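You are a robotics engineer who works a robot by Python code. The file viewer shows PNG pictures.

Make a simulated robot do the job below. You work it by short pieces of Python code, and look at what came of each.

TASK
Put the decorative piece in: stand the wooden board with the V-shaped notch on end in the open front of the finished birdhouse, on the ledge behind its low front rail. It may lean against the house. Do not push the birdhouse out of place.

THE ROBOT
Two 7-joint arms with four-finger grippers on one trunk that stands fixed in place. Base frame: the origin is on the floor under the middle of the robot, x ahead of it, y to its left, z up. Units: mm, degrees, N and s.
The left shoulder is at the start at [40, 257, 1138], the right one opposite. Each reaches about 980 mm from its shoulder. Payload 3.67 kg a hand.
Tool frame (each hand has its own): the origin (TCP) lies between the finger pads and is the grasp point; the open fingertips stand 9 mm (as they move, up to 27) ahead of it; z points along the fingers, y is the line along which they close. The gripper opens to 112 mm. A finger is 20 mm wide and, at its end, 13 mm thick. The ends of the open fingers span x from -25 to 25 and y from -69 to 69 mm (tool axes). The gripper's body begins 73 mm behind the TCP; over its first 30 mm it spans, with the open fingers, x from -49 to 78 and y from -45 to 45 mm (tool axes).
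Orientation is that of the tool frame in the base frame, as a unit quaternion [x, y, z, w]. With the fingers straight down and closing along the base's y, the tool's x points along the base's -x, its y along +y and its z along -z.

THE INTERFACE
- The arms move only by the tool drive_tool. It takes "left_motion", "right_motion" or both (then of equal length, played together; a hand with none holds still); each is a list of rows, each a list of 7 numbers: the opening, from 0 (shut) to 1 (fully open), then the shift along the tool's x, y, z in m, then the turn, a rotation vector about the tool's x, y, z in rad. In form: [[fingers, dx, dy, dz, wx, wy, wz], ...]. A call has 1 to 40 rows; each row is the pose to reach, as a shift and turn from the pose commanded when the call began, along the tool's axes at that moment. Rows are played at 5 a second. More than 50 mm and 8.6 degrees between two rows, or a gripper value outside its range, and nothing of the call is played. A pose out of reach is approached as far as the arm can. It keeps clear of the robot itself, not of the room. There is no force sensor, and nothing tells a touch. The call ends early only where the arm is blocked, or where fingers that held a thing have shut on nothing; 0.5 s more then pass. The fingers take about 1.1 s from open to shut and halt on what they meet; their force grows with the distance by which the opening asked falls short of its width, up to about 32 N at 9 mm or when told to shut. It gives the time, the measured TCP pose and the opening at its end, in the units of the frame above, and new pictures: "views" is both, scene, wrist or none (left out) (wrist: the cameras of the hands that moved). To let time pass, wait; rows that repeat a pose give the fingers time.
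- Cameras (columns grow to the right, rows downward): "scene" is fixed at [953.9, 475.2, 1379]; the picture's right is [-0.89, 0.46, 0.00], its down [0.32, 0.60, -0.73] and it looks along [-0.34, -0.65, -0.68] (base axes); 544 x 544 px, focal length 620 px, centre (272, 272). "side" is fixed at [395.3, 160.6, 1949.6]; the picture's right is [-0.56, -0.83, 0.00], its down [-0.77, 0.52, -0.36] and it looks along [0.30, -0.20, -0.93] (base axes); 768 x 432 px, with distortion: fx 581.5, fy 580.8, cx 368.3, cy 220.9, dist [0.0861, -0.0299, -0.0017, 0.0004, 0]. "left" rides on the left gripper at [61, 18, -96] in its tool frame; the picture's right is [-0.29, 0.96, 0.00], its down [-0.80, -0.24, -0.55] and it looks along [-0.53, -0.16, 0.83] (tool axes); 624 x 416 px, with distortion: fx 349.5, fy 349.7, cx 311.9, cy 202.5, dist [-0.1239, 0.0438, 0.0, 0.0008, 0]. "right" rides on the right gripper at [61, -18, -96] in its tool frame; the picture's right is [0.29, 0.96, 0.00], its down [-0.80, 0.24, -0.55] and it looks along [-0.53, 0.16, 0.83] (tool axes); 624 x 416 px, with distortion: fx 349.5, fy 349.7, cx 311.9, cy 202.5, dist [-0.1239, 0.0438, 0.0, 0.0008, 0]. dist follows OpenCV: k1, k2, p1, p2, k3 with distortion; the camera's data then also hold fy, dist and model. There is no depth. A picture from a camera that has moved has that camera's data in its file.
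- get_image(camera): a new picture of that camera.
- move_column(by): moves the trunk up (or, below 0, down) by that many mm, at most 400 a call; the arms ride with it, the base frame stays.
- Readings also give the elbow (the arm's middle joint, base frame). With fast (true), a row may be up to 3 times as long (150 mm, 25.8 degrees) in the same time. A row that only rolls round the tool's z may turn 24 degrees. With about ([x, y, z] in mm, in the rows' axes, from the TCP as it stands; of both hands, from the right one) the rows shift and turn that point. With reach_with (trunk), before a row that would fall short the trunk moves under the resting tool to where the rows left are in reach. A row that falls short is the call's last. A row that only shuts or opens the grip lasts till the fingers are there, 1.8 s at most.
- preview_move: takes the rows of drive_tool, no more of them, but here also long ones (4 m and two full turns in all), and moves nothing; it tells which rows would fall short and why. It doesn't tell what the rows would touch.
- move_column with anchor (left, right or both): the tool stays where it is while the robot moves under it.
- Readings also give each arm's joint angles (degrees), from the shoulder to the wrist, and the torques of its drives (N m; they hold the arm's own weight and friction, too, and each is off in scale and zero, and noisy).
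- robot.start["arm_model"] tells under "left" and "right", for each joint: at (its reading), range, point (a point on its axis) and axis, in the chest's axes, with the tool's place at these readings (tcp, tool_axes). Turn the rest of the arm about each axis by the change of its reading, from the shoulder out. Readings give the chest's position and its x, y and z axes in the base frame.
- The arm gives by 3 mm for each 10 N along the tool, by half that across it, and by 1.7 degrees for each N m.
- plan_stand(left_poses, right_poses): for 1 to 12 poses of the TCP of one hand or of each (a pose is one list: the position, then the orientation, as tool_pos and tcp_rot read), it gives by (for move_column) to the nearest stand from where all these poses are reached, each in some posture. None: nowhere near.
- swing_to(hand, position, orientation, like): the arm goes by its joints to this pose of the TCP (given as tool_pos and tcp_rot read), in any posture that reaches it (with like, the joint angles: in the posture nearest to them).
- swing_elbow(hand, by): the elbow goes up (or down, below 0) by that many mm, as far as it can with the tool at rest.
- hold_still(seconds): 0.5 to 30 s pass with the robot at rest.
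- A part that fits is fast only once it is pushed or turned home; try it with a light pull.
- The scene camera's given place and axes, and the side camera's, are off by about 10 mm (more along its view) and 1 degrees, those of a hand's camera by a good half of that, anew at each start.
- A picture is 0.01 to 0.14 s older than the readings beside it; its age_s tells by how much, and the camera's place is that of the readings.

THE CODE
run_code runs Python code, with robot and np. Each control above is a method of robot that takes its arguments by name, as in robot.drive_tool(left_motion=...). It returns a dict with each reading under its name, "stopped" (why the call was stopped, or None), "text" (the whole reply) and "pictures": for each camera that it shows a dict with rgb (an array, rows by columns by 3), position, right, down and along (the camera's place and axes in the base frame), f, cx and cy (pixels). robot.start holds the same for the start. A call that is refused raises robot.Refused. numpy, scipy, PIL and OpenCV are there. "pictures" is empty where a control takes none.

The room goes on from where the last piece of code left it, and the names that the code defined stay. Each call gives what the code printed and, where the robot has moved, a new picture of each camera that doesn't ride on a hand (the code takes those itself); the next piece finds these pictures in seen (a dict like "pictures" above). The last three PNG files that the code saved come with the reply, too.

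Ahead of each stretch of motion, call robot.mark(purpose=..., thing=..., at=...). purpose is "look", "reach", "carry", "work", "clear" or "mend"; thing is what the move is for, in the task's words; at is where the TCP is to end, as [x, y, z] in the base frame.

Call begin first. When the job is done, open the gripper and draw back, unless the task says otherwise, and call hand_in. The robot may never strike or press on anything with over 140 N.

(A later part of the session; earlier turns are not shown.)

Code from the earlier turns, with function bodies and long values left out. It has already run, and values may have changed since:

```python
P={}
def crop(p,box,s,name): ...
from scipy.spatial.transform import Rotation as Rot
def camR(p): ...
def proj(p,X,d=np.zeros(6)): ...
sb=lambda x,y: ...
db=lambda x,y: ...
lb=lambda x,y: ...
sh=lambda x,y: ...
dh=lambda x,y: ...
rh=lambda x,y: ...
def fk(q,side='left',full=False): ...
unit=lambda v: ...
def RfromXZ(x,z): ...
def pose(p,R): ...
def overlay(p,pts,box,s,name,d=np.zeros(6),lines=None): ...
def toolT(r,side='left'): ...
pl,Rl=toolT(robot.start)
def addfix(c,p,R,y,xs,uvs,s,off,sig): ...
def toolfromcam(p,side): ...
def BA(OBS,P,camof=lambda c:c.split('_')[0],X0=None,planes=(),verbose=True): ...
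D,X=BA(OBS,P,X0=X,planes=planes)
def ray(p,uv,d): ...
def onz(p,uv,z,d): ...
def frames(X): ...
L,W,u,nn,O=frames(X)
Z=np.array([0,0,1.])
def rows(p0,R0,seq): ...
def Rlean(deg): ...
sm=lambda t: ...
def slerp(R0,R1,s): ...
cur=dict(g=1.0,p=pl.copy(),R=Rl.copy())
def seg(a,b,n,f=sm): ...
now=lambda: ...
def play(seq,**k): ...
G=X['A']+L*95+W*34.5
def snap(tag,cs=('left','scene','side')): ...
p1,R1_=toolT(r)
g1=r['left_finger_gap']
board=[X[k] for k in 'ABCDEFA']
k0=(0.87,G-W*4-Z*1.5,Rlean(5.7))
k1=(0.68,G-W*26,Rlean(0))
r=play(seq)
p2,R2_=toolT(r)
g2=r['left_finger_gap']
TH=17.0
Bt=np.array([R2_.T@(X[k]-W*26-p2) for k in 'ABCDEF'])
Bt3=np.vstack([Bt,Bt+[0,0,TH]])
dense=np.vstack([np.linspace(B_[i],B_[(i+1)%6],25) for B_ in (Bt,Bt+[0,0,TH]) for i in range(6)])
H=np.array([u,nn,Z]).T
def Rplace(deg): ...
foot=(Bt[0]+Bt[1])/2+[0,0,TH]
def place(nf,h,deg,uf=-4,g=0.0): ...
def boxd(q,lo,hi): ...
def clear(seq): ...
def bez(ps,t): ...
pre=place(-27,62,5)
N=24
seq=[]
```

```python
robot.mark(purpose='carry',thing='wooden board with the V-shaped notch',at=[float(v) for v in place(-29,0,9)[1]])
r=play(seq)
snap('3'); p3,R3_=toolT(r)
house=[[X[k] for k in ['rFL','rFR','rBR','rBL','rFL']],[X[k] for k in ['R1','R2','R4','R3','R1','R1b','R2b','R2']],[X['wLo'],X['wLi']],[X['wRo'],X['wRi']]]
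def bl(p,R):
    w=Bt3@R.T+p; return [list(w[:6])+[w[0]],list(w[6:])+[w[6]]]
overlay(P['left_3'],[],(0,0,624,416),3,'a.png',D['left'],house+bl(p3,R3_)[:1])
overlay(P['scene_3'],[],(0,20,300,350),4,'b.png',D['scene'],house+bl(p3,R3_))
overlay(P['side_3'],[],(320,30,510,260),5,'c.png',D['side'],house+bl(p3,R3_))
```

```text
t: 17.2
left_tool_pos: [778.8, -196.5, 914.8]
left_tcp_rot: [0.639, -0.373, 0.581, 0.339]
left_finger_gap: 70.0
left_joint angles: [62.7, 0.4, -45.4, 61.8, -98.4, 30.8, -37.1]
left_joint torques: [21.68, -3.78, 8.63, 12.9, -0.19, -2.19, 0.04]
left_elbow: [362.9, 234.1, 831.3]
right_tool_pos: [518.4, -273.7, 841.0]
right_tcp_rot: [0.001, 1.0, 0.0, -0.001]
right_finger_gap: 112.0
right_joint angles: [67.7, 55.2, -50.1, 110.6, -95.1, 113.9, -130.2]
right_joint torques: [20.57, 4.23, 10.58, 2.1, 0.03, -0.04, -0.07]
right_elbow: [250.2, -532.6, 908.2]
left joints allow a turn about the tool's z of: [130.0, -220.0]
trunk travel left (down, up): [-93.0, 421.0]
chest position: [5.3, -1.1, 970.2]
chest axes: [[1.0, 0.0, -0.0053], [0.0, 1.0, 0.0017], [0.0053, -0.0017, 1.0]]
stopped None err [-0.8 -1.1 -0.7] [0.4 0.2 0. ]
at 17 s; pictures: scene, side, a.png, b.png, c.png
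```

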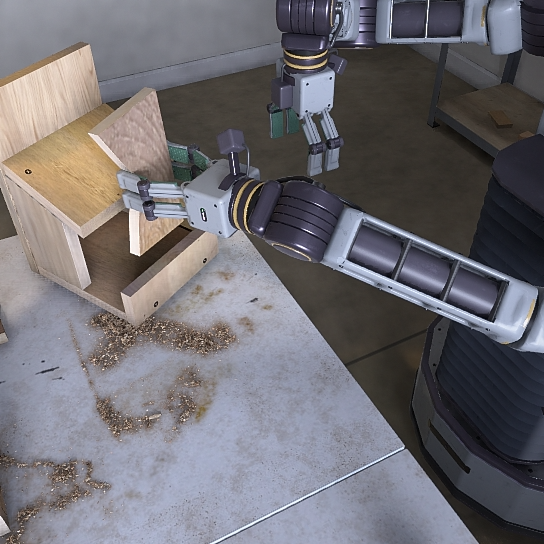

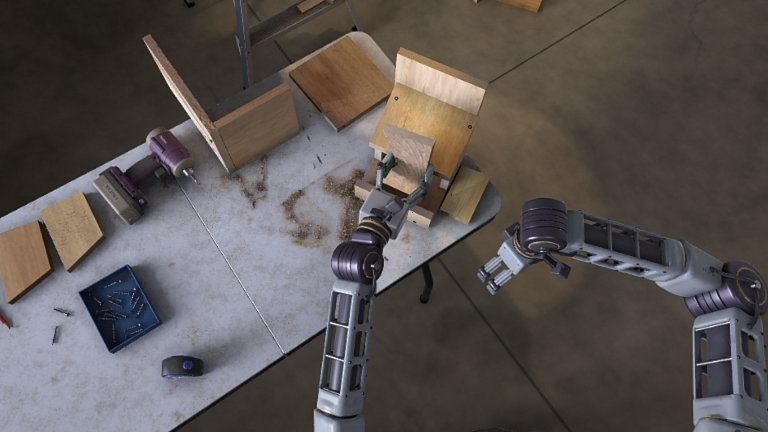

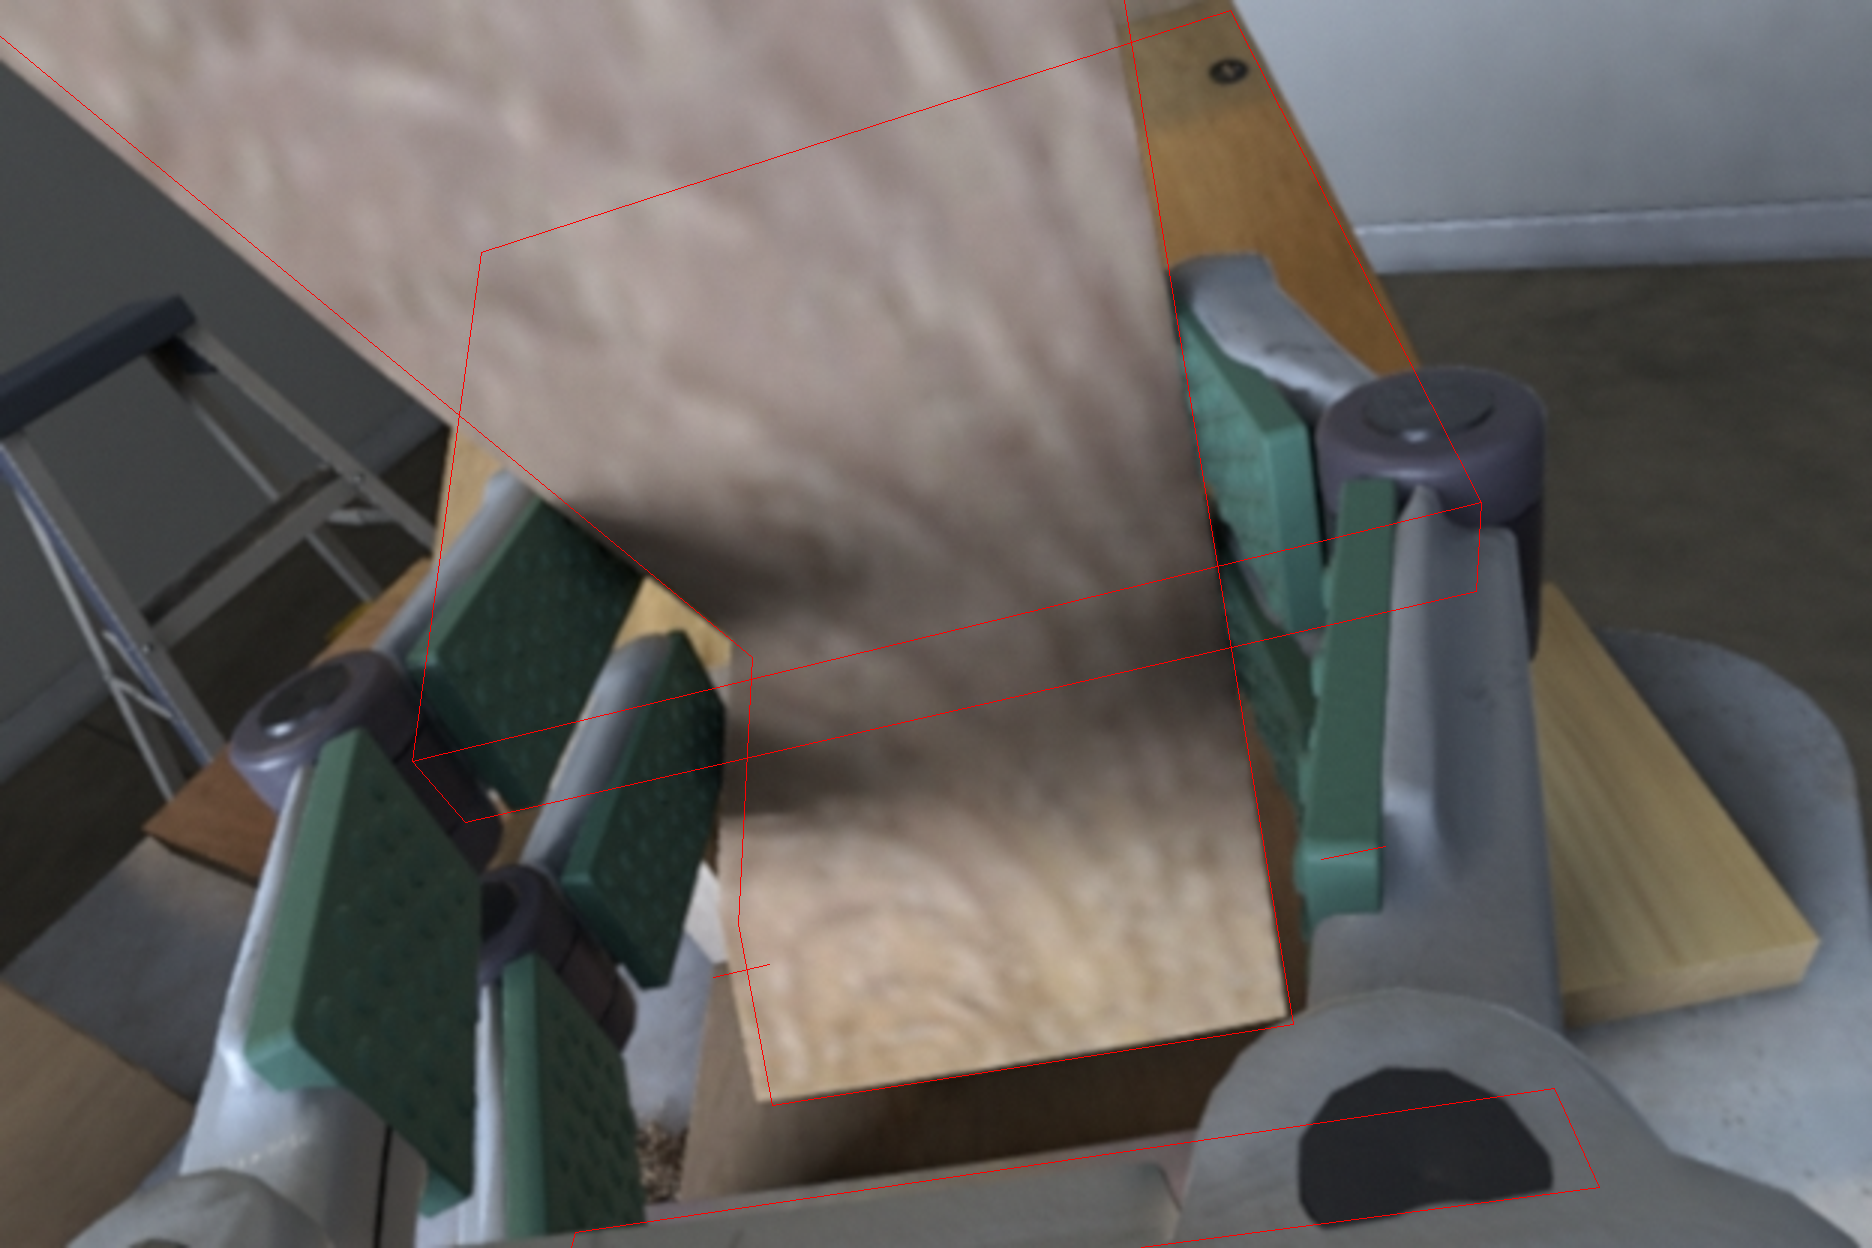

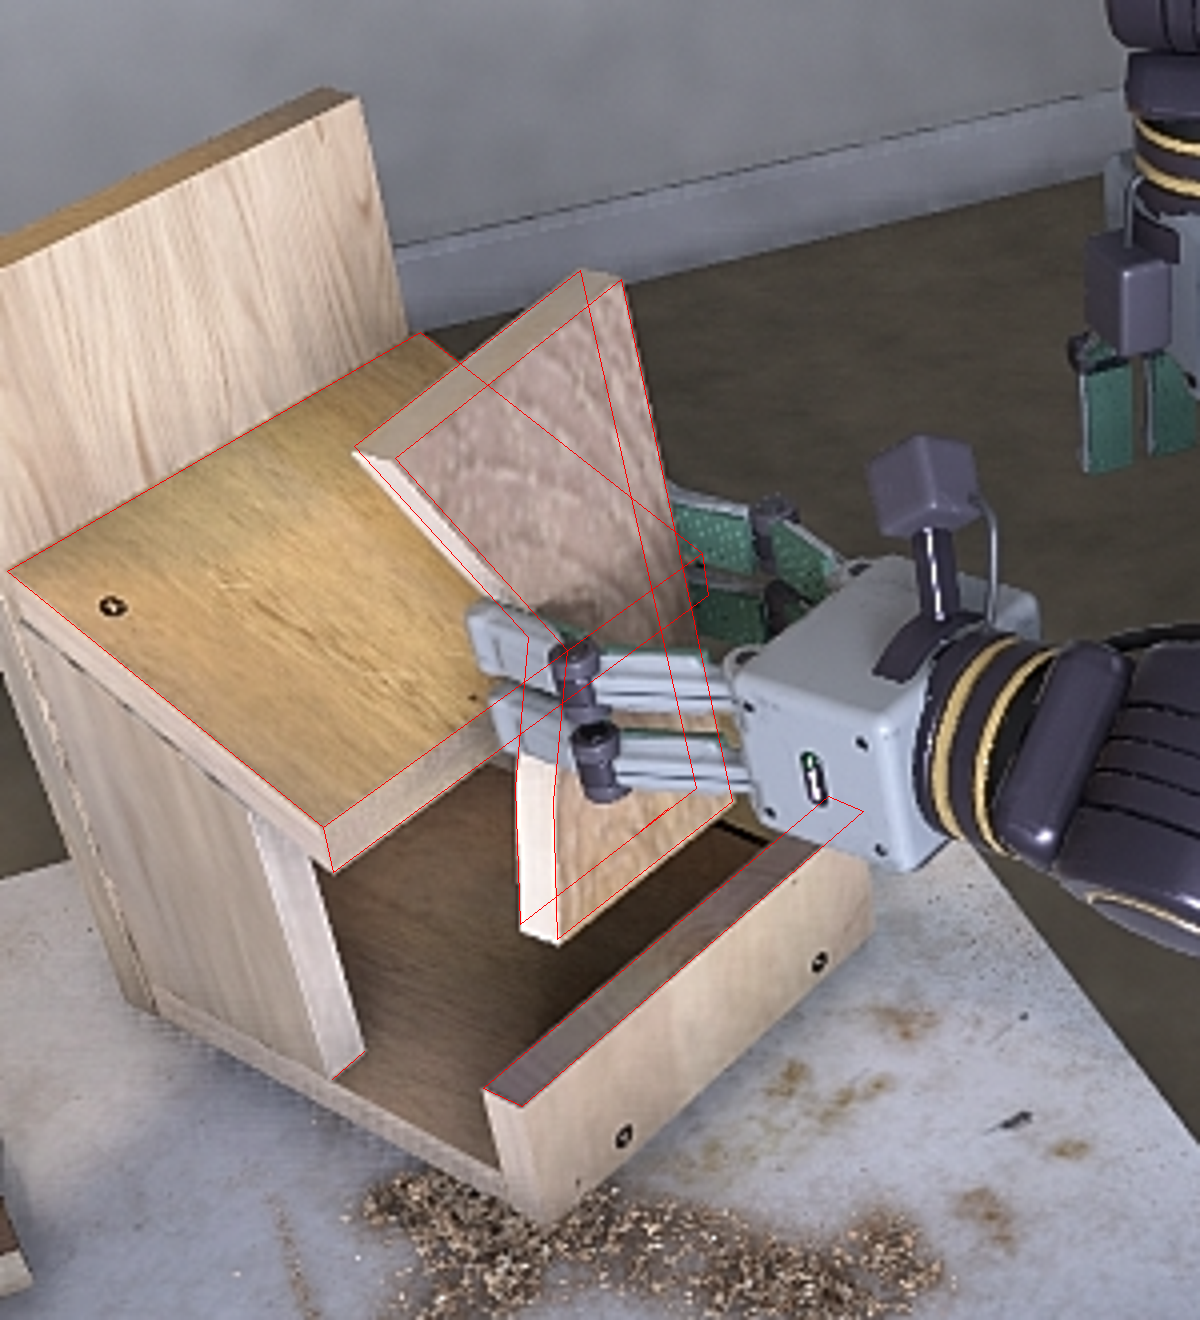

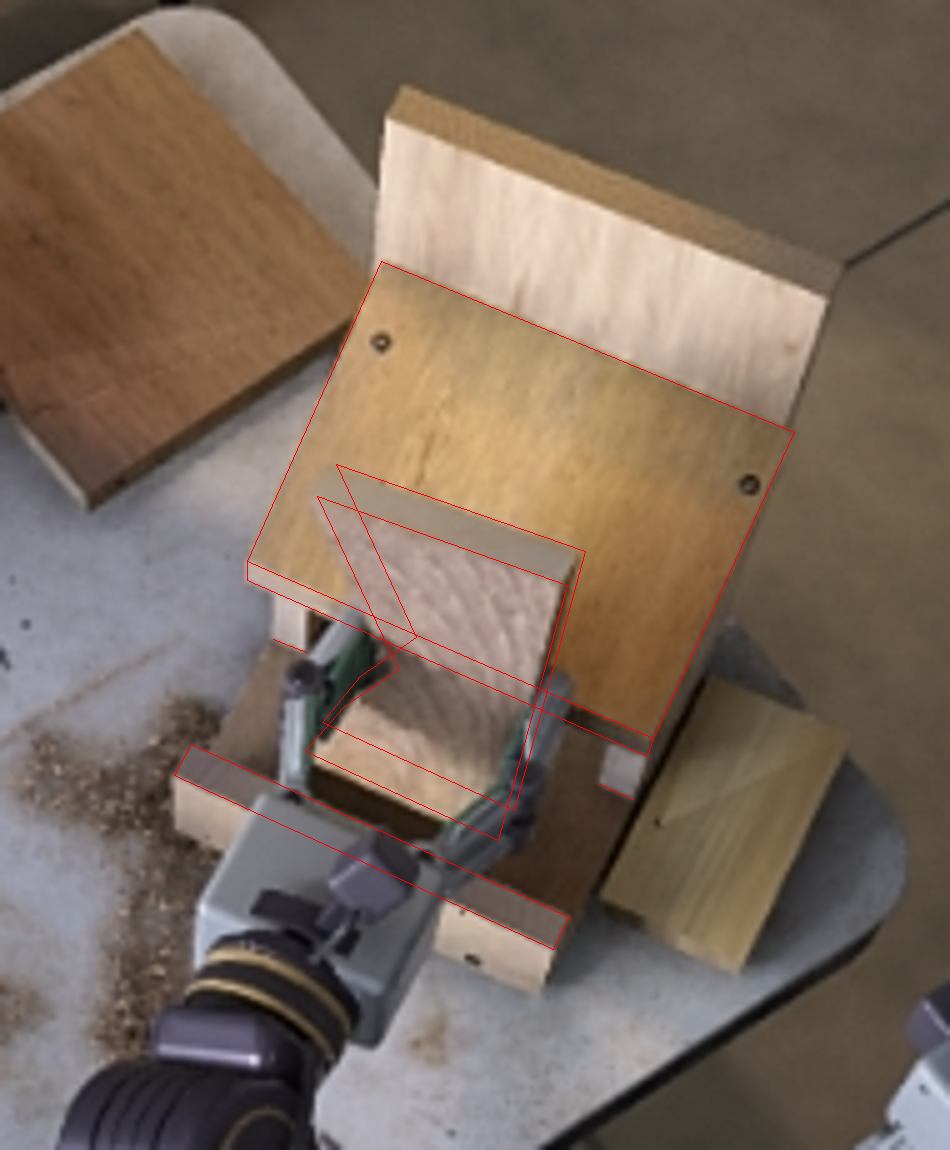

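```python
a0=now(); end=place(-28.5,0.3,9,uf=-5)
N=12; seq=[]
for i in range(1,N+1):
    t=i/N; s=sm(t); s2=1-(1-s)**1.4
    seq.append(place(-27-1.5*s2,62-61.7*s2,5+4*s,uf=-4-s2))
clear(seq)
r=play(seq)
snap('4',('left','scene','side','right')); p4,R4_=toolT(r)
overlay(P['left_4'],[],(0,0,624,416),3,'a.png',D['left'],house)
overlay(P['scene_4'],[],(0,20,300,350),4,'b.png',D['scene'],house+bl(p4,R4_))
overlay(P['side_4'],[],(320,30,510,260),5,'c.png',D['side'],house+bl(p4,R4_))
```

```text
[ 779.7 -195.6  913.8] table 77 rail 21 roof 18 reach 685
[ 779.8 -196.1  909.3] table 72 rail 18 roof 17 reach 685
[ 780.1 -196.7  902.6] table 65 rail 13 roof 16 reach 686
[ 780.4 -197.6  894.6] table 57 rail 11 roof 14 reach 687
[ 780.8 -198.5  886.1] table 49 rail 11 roof 12 reach 689
[ 781.2 -199.5  877.7] table 40 rail 11 roof 10 reach 690
[ 781.6 -200.5  870.2] table 32 rail 11 roof 8 reach 692
[ 782.  -201.4  863.9] table 26 rail 11 roof 7 reach 693
[ 782.3 -202.1  859.3] table 21 rail 11 roof 5 reach 694
[ 782.6 -202.7  856.3] table 18 rail 12 roof 4 reach 695
[ 782.8 -203.   855. ] table 17 rail 12 roof 3 reach 696
[ 782.8 -203.2  854.8] table 17 rail 12 roof 2 reach 696
t: 19.7
left_tool_pos: [782.2, -203.0, 854.5]
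left_tcp_rot: [0.655, -0.384, 0.562, 0.328]
left_finger_gap: 70.0
left_joint angles: [60.6, -0.9, -46.8, 57.8, -96.8, 30.5, -42.0]
left_joint torques: [19.66, -3.8, 8.87, 14.01, 0.08, -2.17, -0.11]
left_elbow: [356.5, 225.6, 820.3]
right_tool_pos: [518.3, -273.7, 841.0]
right_tcp_rot: [0.001, 1.0, 0.0, -0.001]
right_finger_gap: 112.0
right_joint angles: [67.7, 55.2, -50.1, 110.6, -95.1, 113.9, -130.2]
right_joint torques: [20.4, 3.87, 10.54, 2.07, 0.06, -0.09, -0.03]
right_elbow: [250.2, -532.6, 908.2]
left joints allow a turn about the tool's z of: [130.0, -220.0]
trunk travel left (down, up): [-93.0, 421.0]
chest position: [5.2, -1.2, 970.2]
chest axes: [[1.0, 0.0, -0.0053], [0.0, 1.0, 0.0017], [0.0053, -0.0017, 1.0]]
stopped None err [-0.6  0.2 -0.3] [-0.1 -0.2 -0.1]
at 20 s; pictures: scene, side, a.png, b.png, c.png
```

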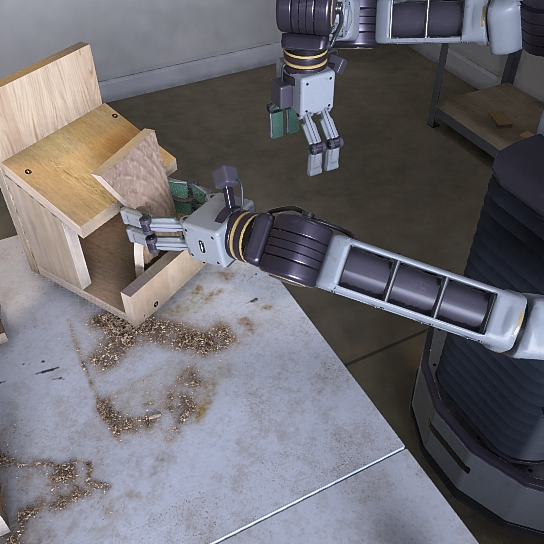

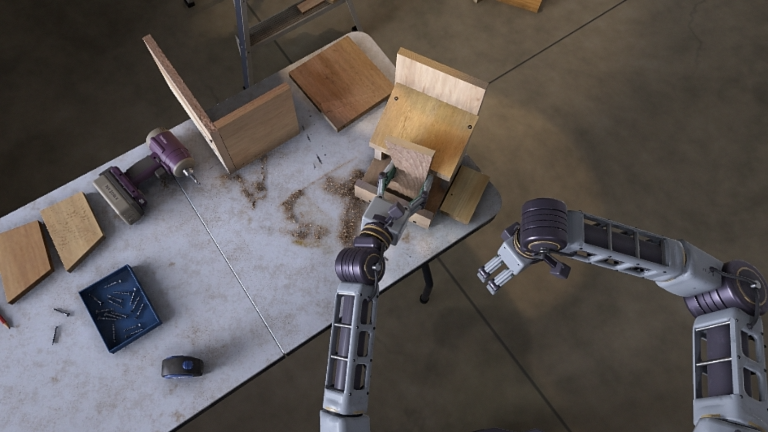

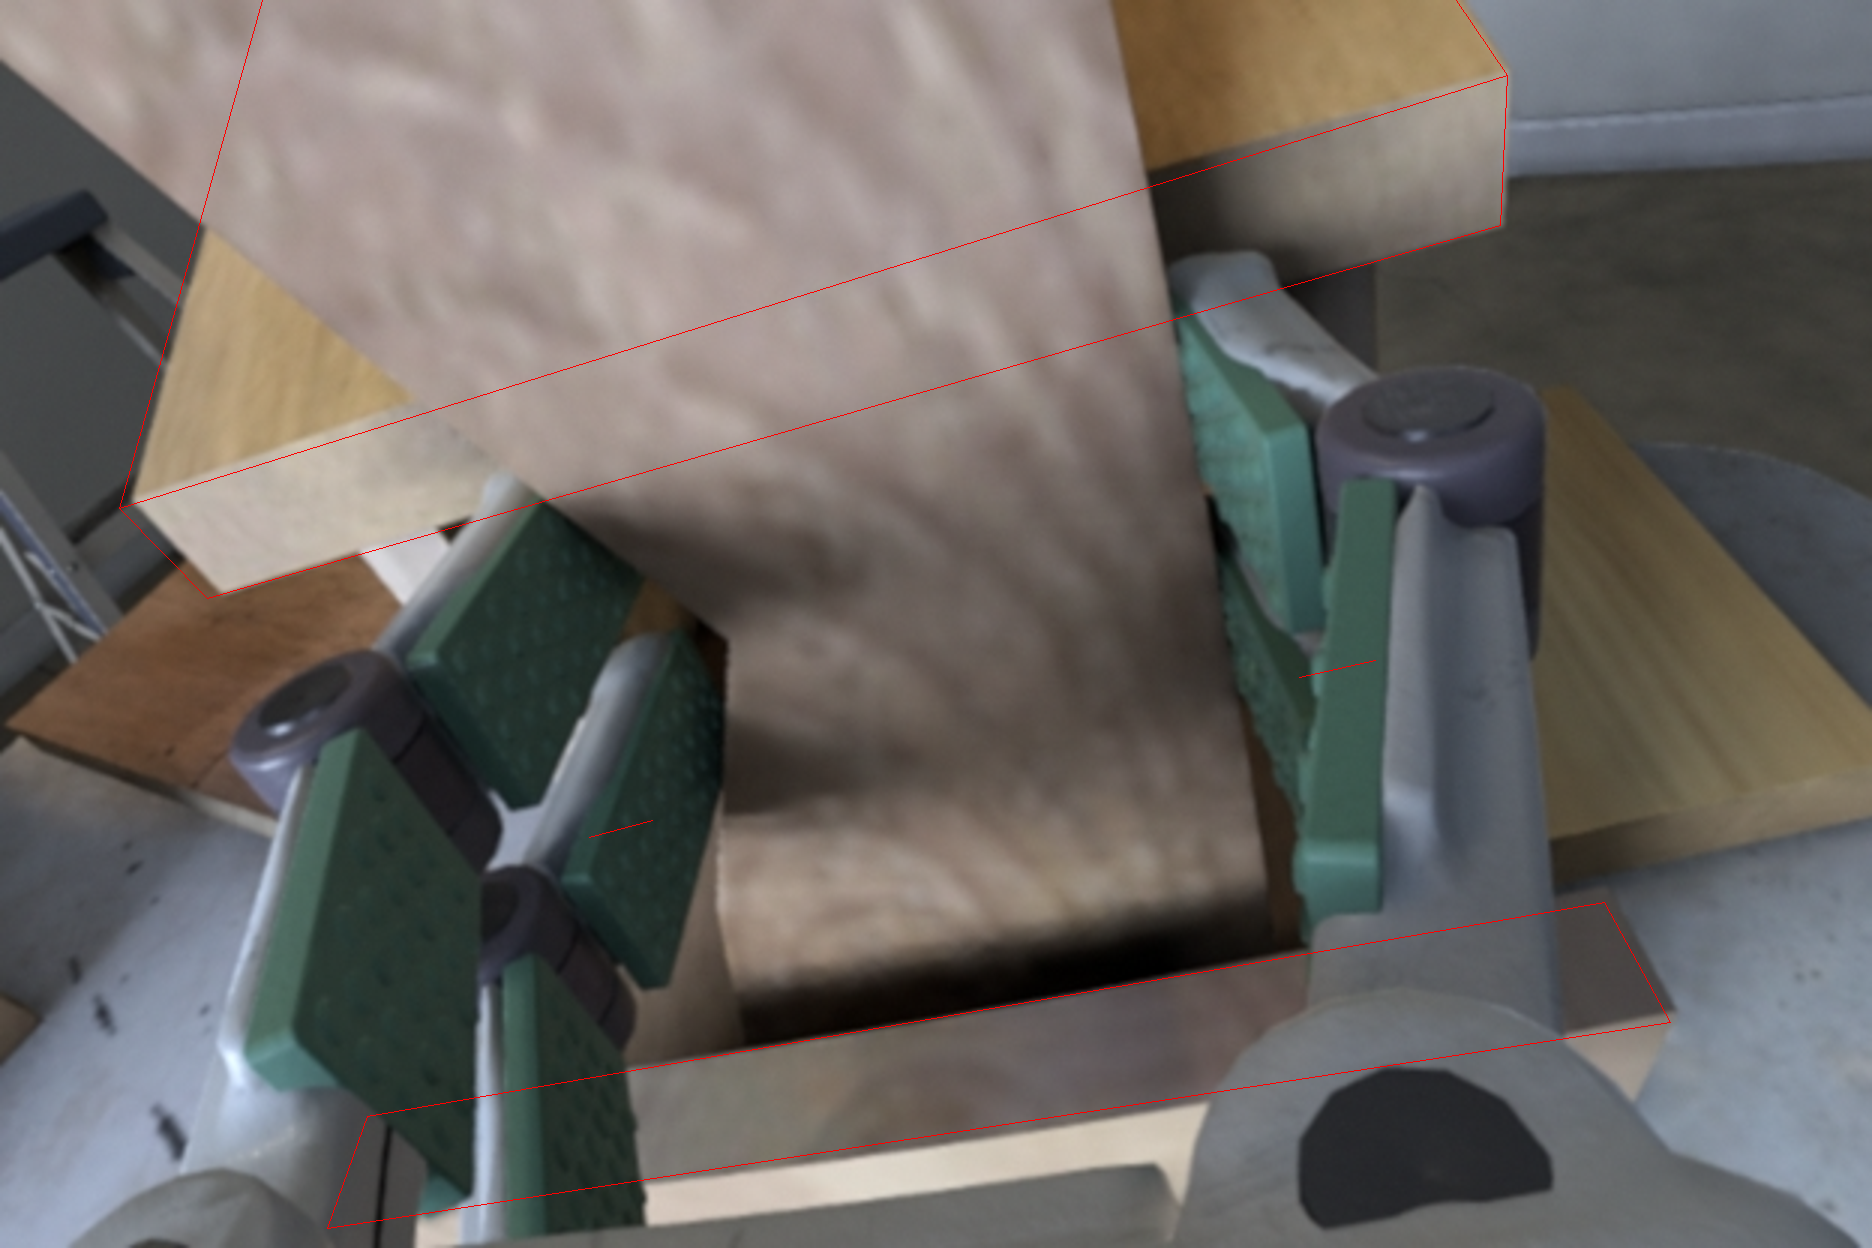

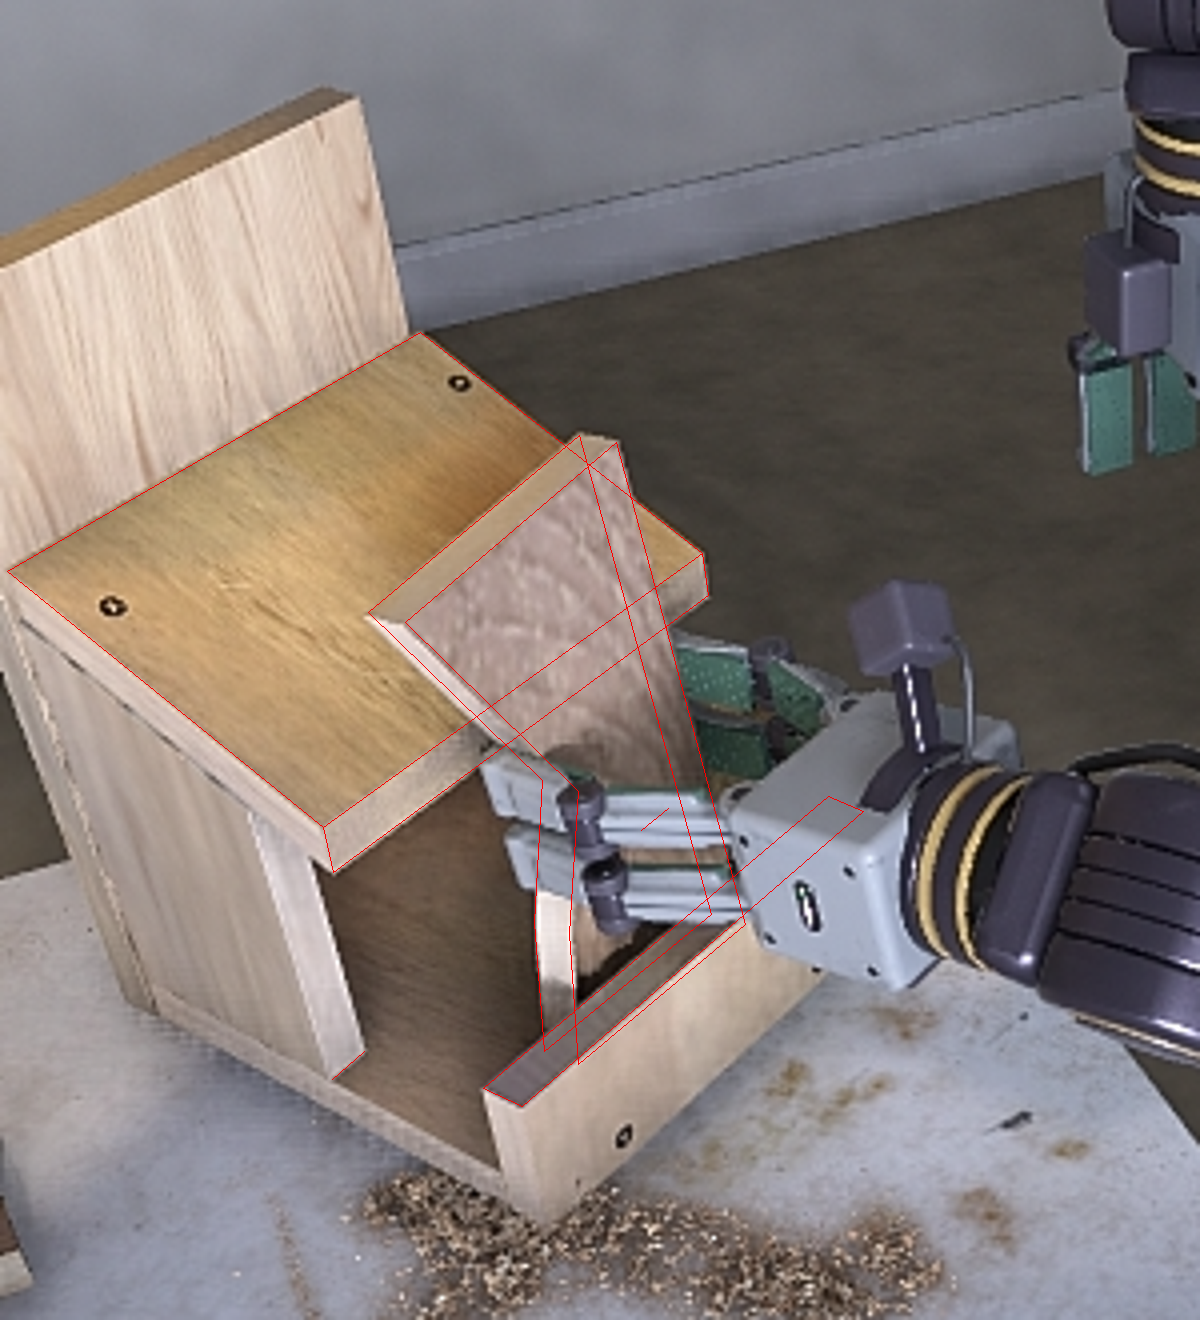

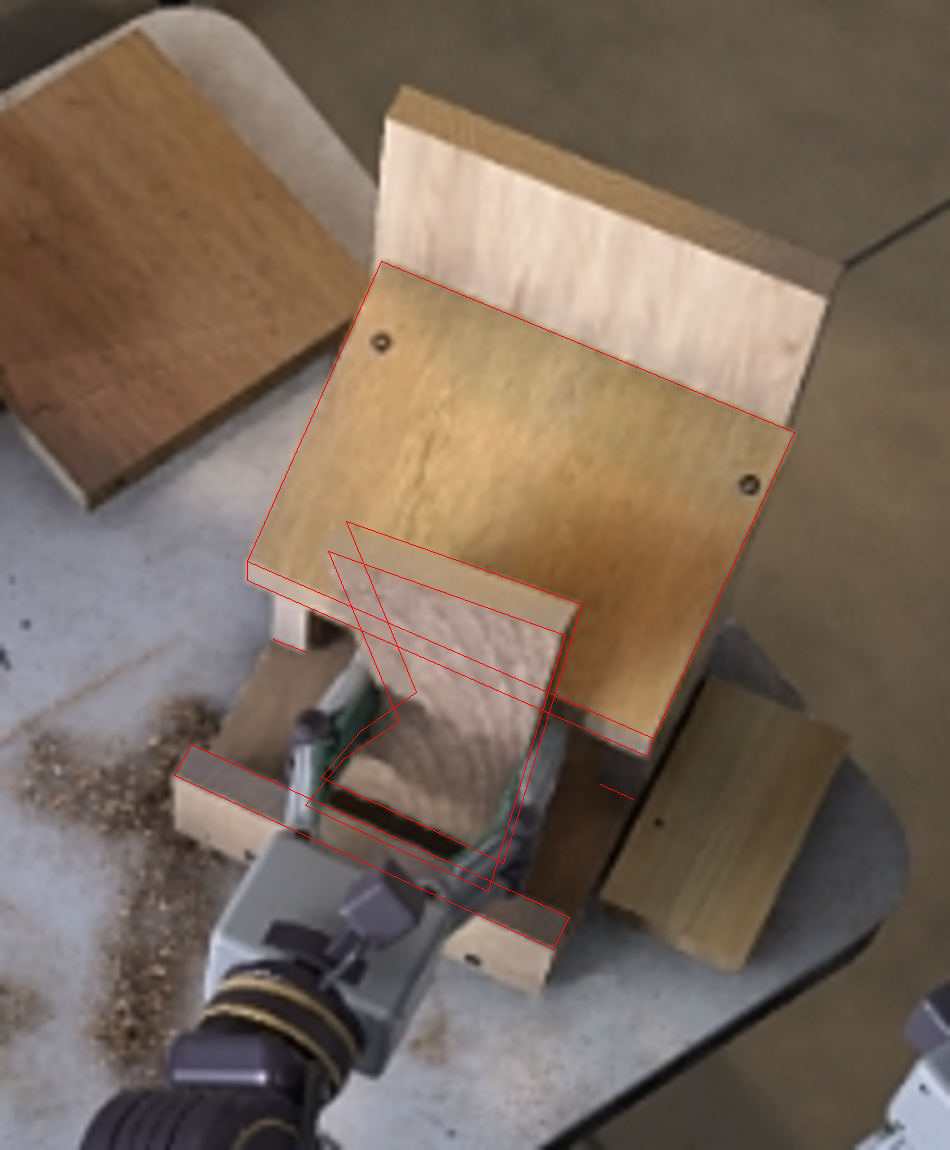

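```python
g,p,R=now()
back=p-R[:,2]*120+Z*15
robot.mark(purpose='clear',thing='wooden board with the V-shaped notch',at=[float(v) for v in back])
seq=[(0.66,p,R),(0.75,p,R),(0.86,p,R)]+seg((0.9,p,R),(1.0,back,R),9)
r=play(seq)
snap('5',('left','scene','side','right'))
fin=place(-28.5,0,10.2,uf=-4)
overlay(P['left_5'],[],(0,0,624,416),3,'a.png',D['left'],house+bl(fin[1],fin[2])[:1])
overlay(P['scene_5'],[],(0,20,300,350),4,'b.png',D['scene'],house+bl(fin[1],fin[2]))
overlay(P['side_5'],[],(320,30,510,260),5,'c.png',D['side'],[])
```

```text
t: 23.5
left_tool_pos: [723.6, -100.1, 888.5]
left_tcp_rot: [0.657, -0.386, 0.558, 0.327]
left_finger_gap: 109.2
left_joint angles: [53.8, 17.3, -44.9, 85.3, -103.7, 36.2, -25.4]
left_joint torques: [19.09, -1.85, 10.68, 10.49, -0.13, -2.35, -0.09]
left_elbow: [330.5, 338.8, 788.0]
right_tool_pos: [518.4, -273.8, 840.9]
right_tcp_rot: [0.001, 1.0, 0.0, -0.001]
right_finger_gap: 112.0
right_joint angles: [67.6, 55.3, -50.1, 110.5, -95.1, 113.9, -130.3]
right_joint torques: [20.52, 4.28, 10.87, 2.19, 0.02, -0.05, -0.07]
right_elbow: [249.7, -529.6, 909.0]
left joints allow a turn about the tool's z of: [150.0, -210.0]
trunk travel left (down, up): [-93.0, 421.0]
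chest position: [4.9, -0.6, 970.2]
chest axes: [[1.0, 0.0, -0.005], [0.0, 1.0, 0.0011], [0.005, -0.0011, 1.0]]
stopped None err [-1.  -0.1 -0.1] [ 0.3  0.1 -0.3]
at 23 s; pictures: scene, side, a.png, b.png, c.png
```

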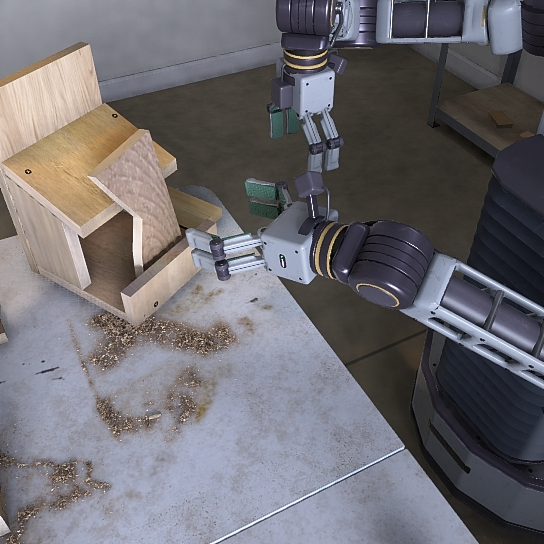

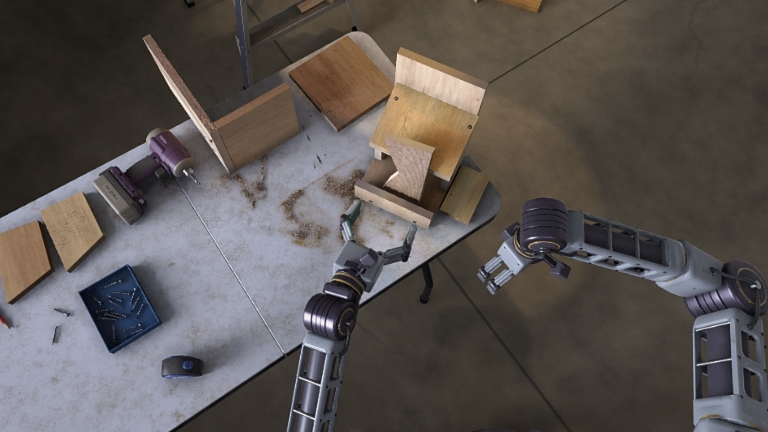

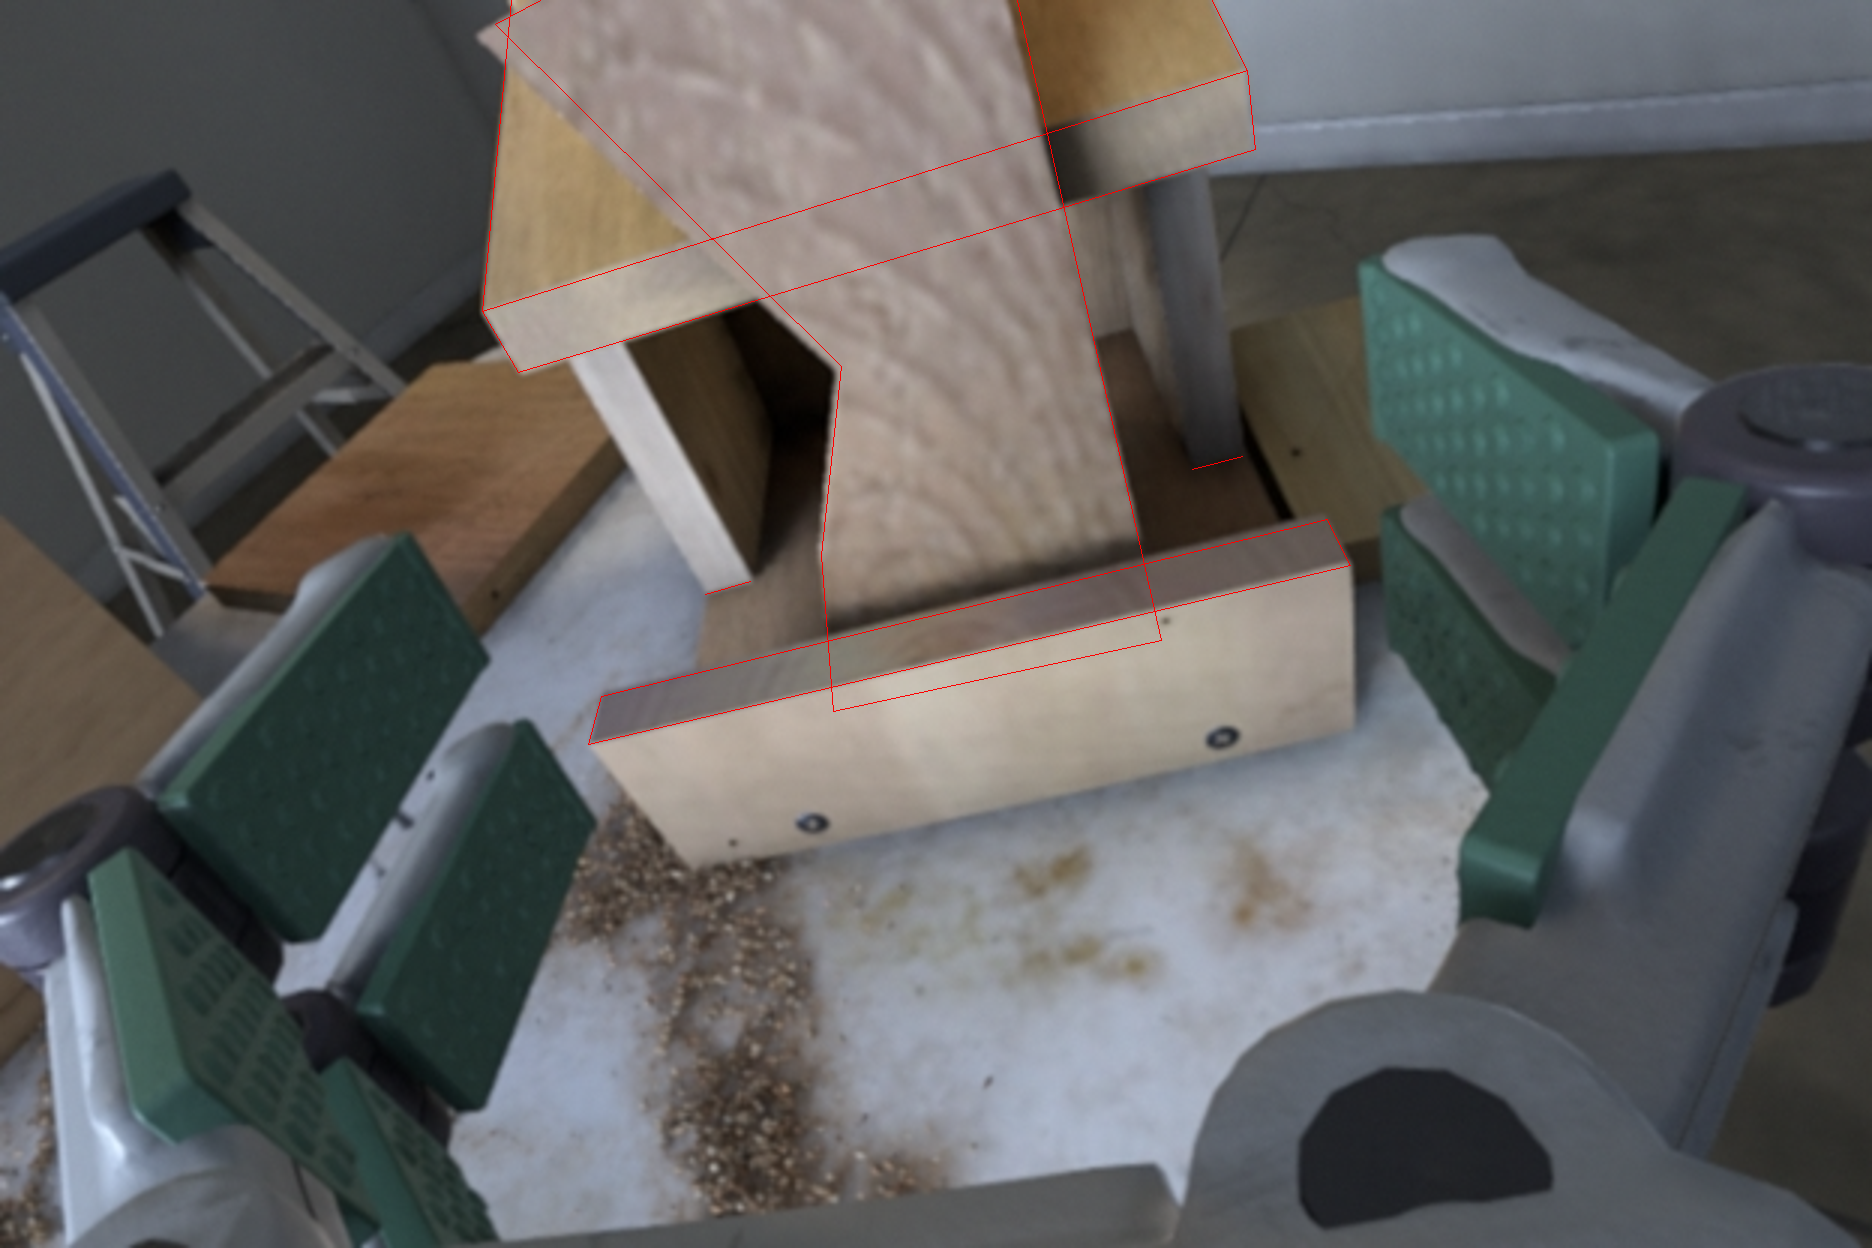

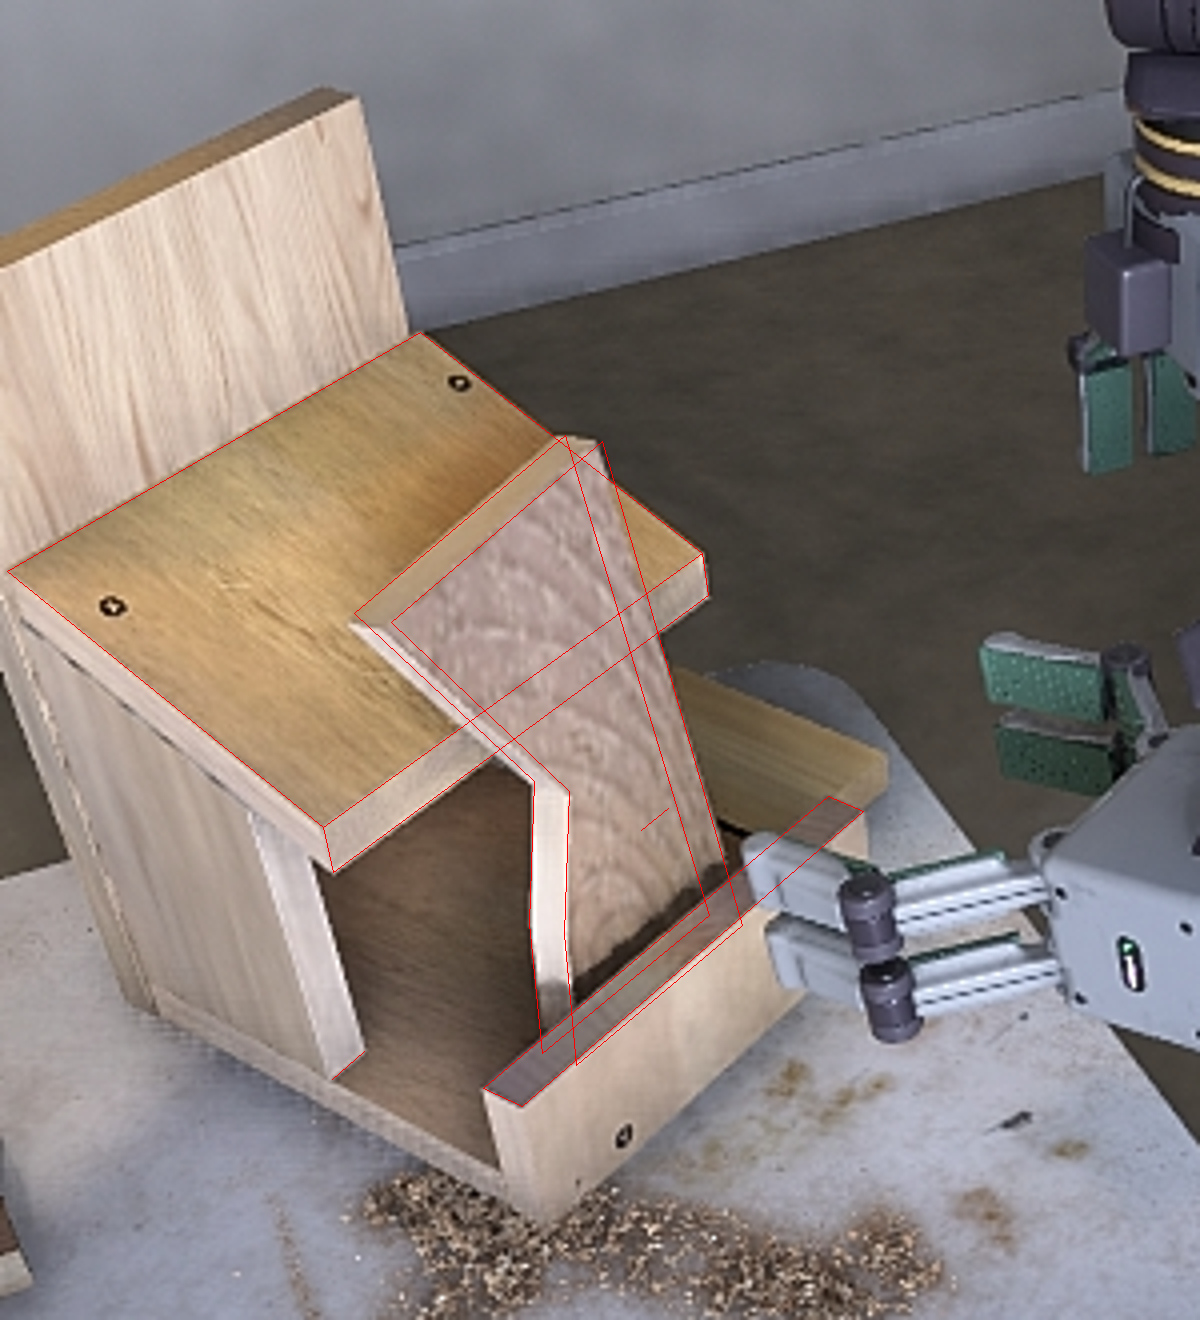

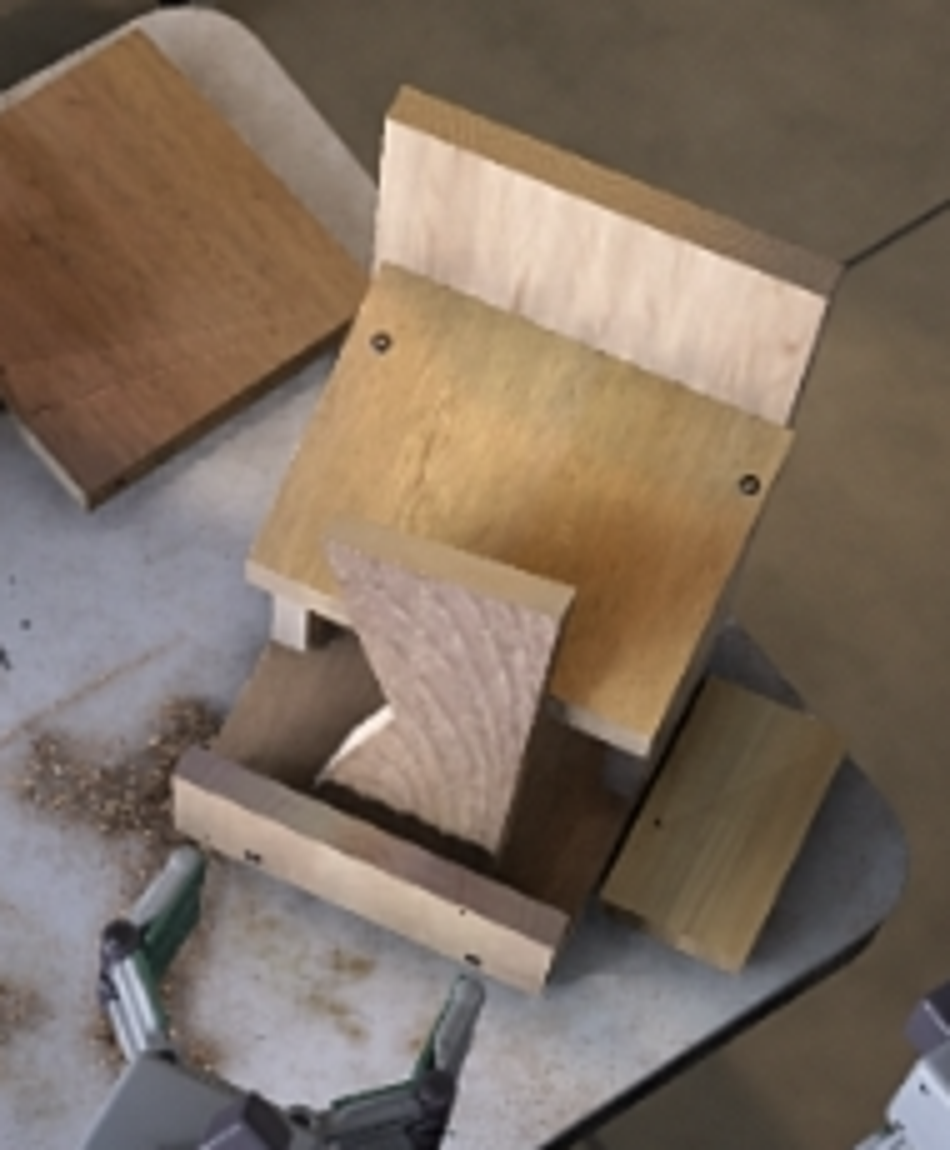

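Request:
hand_in()

```text
Handed in.
```

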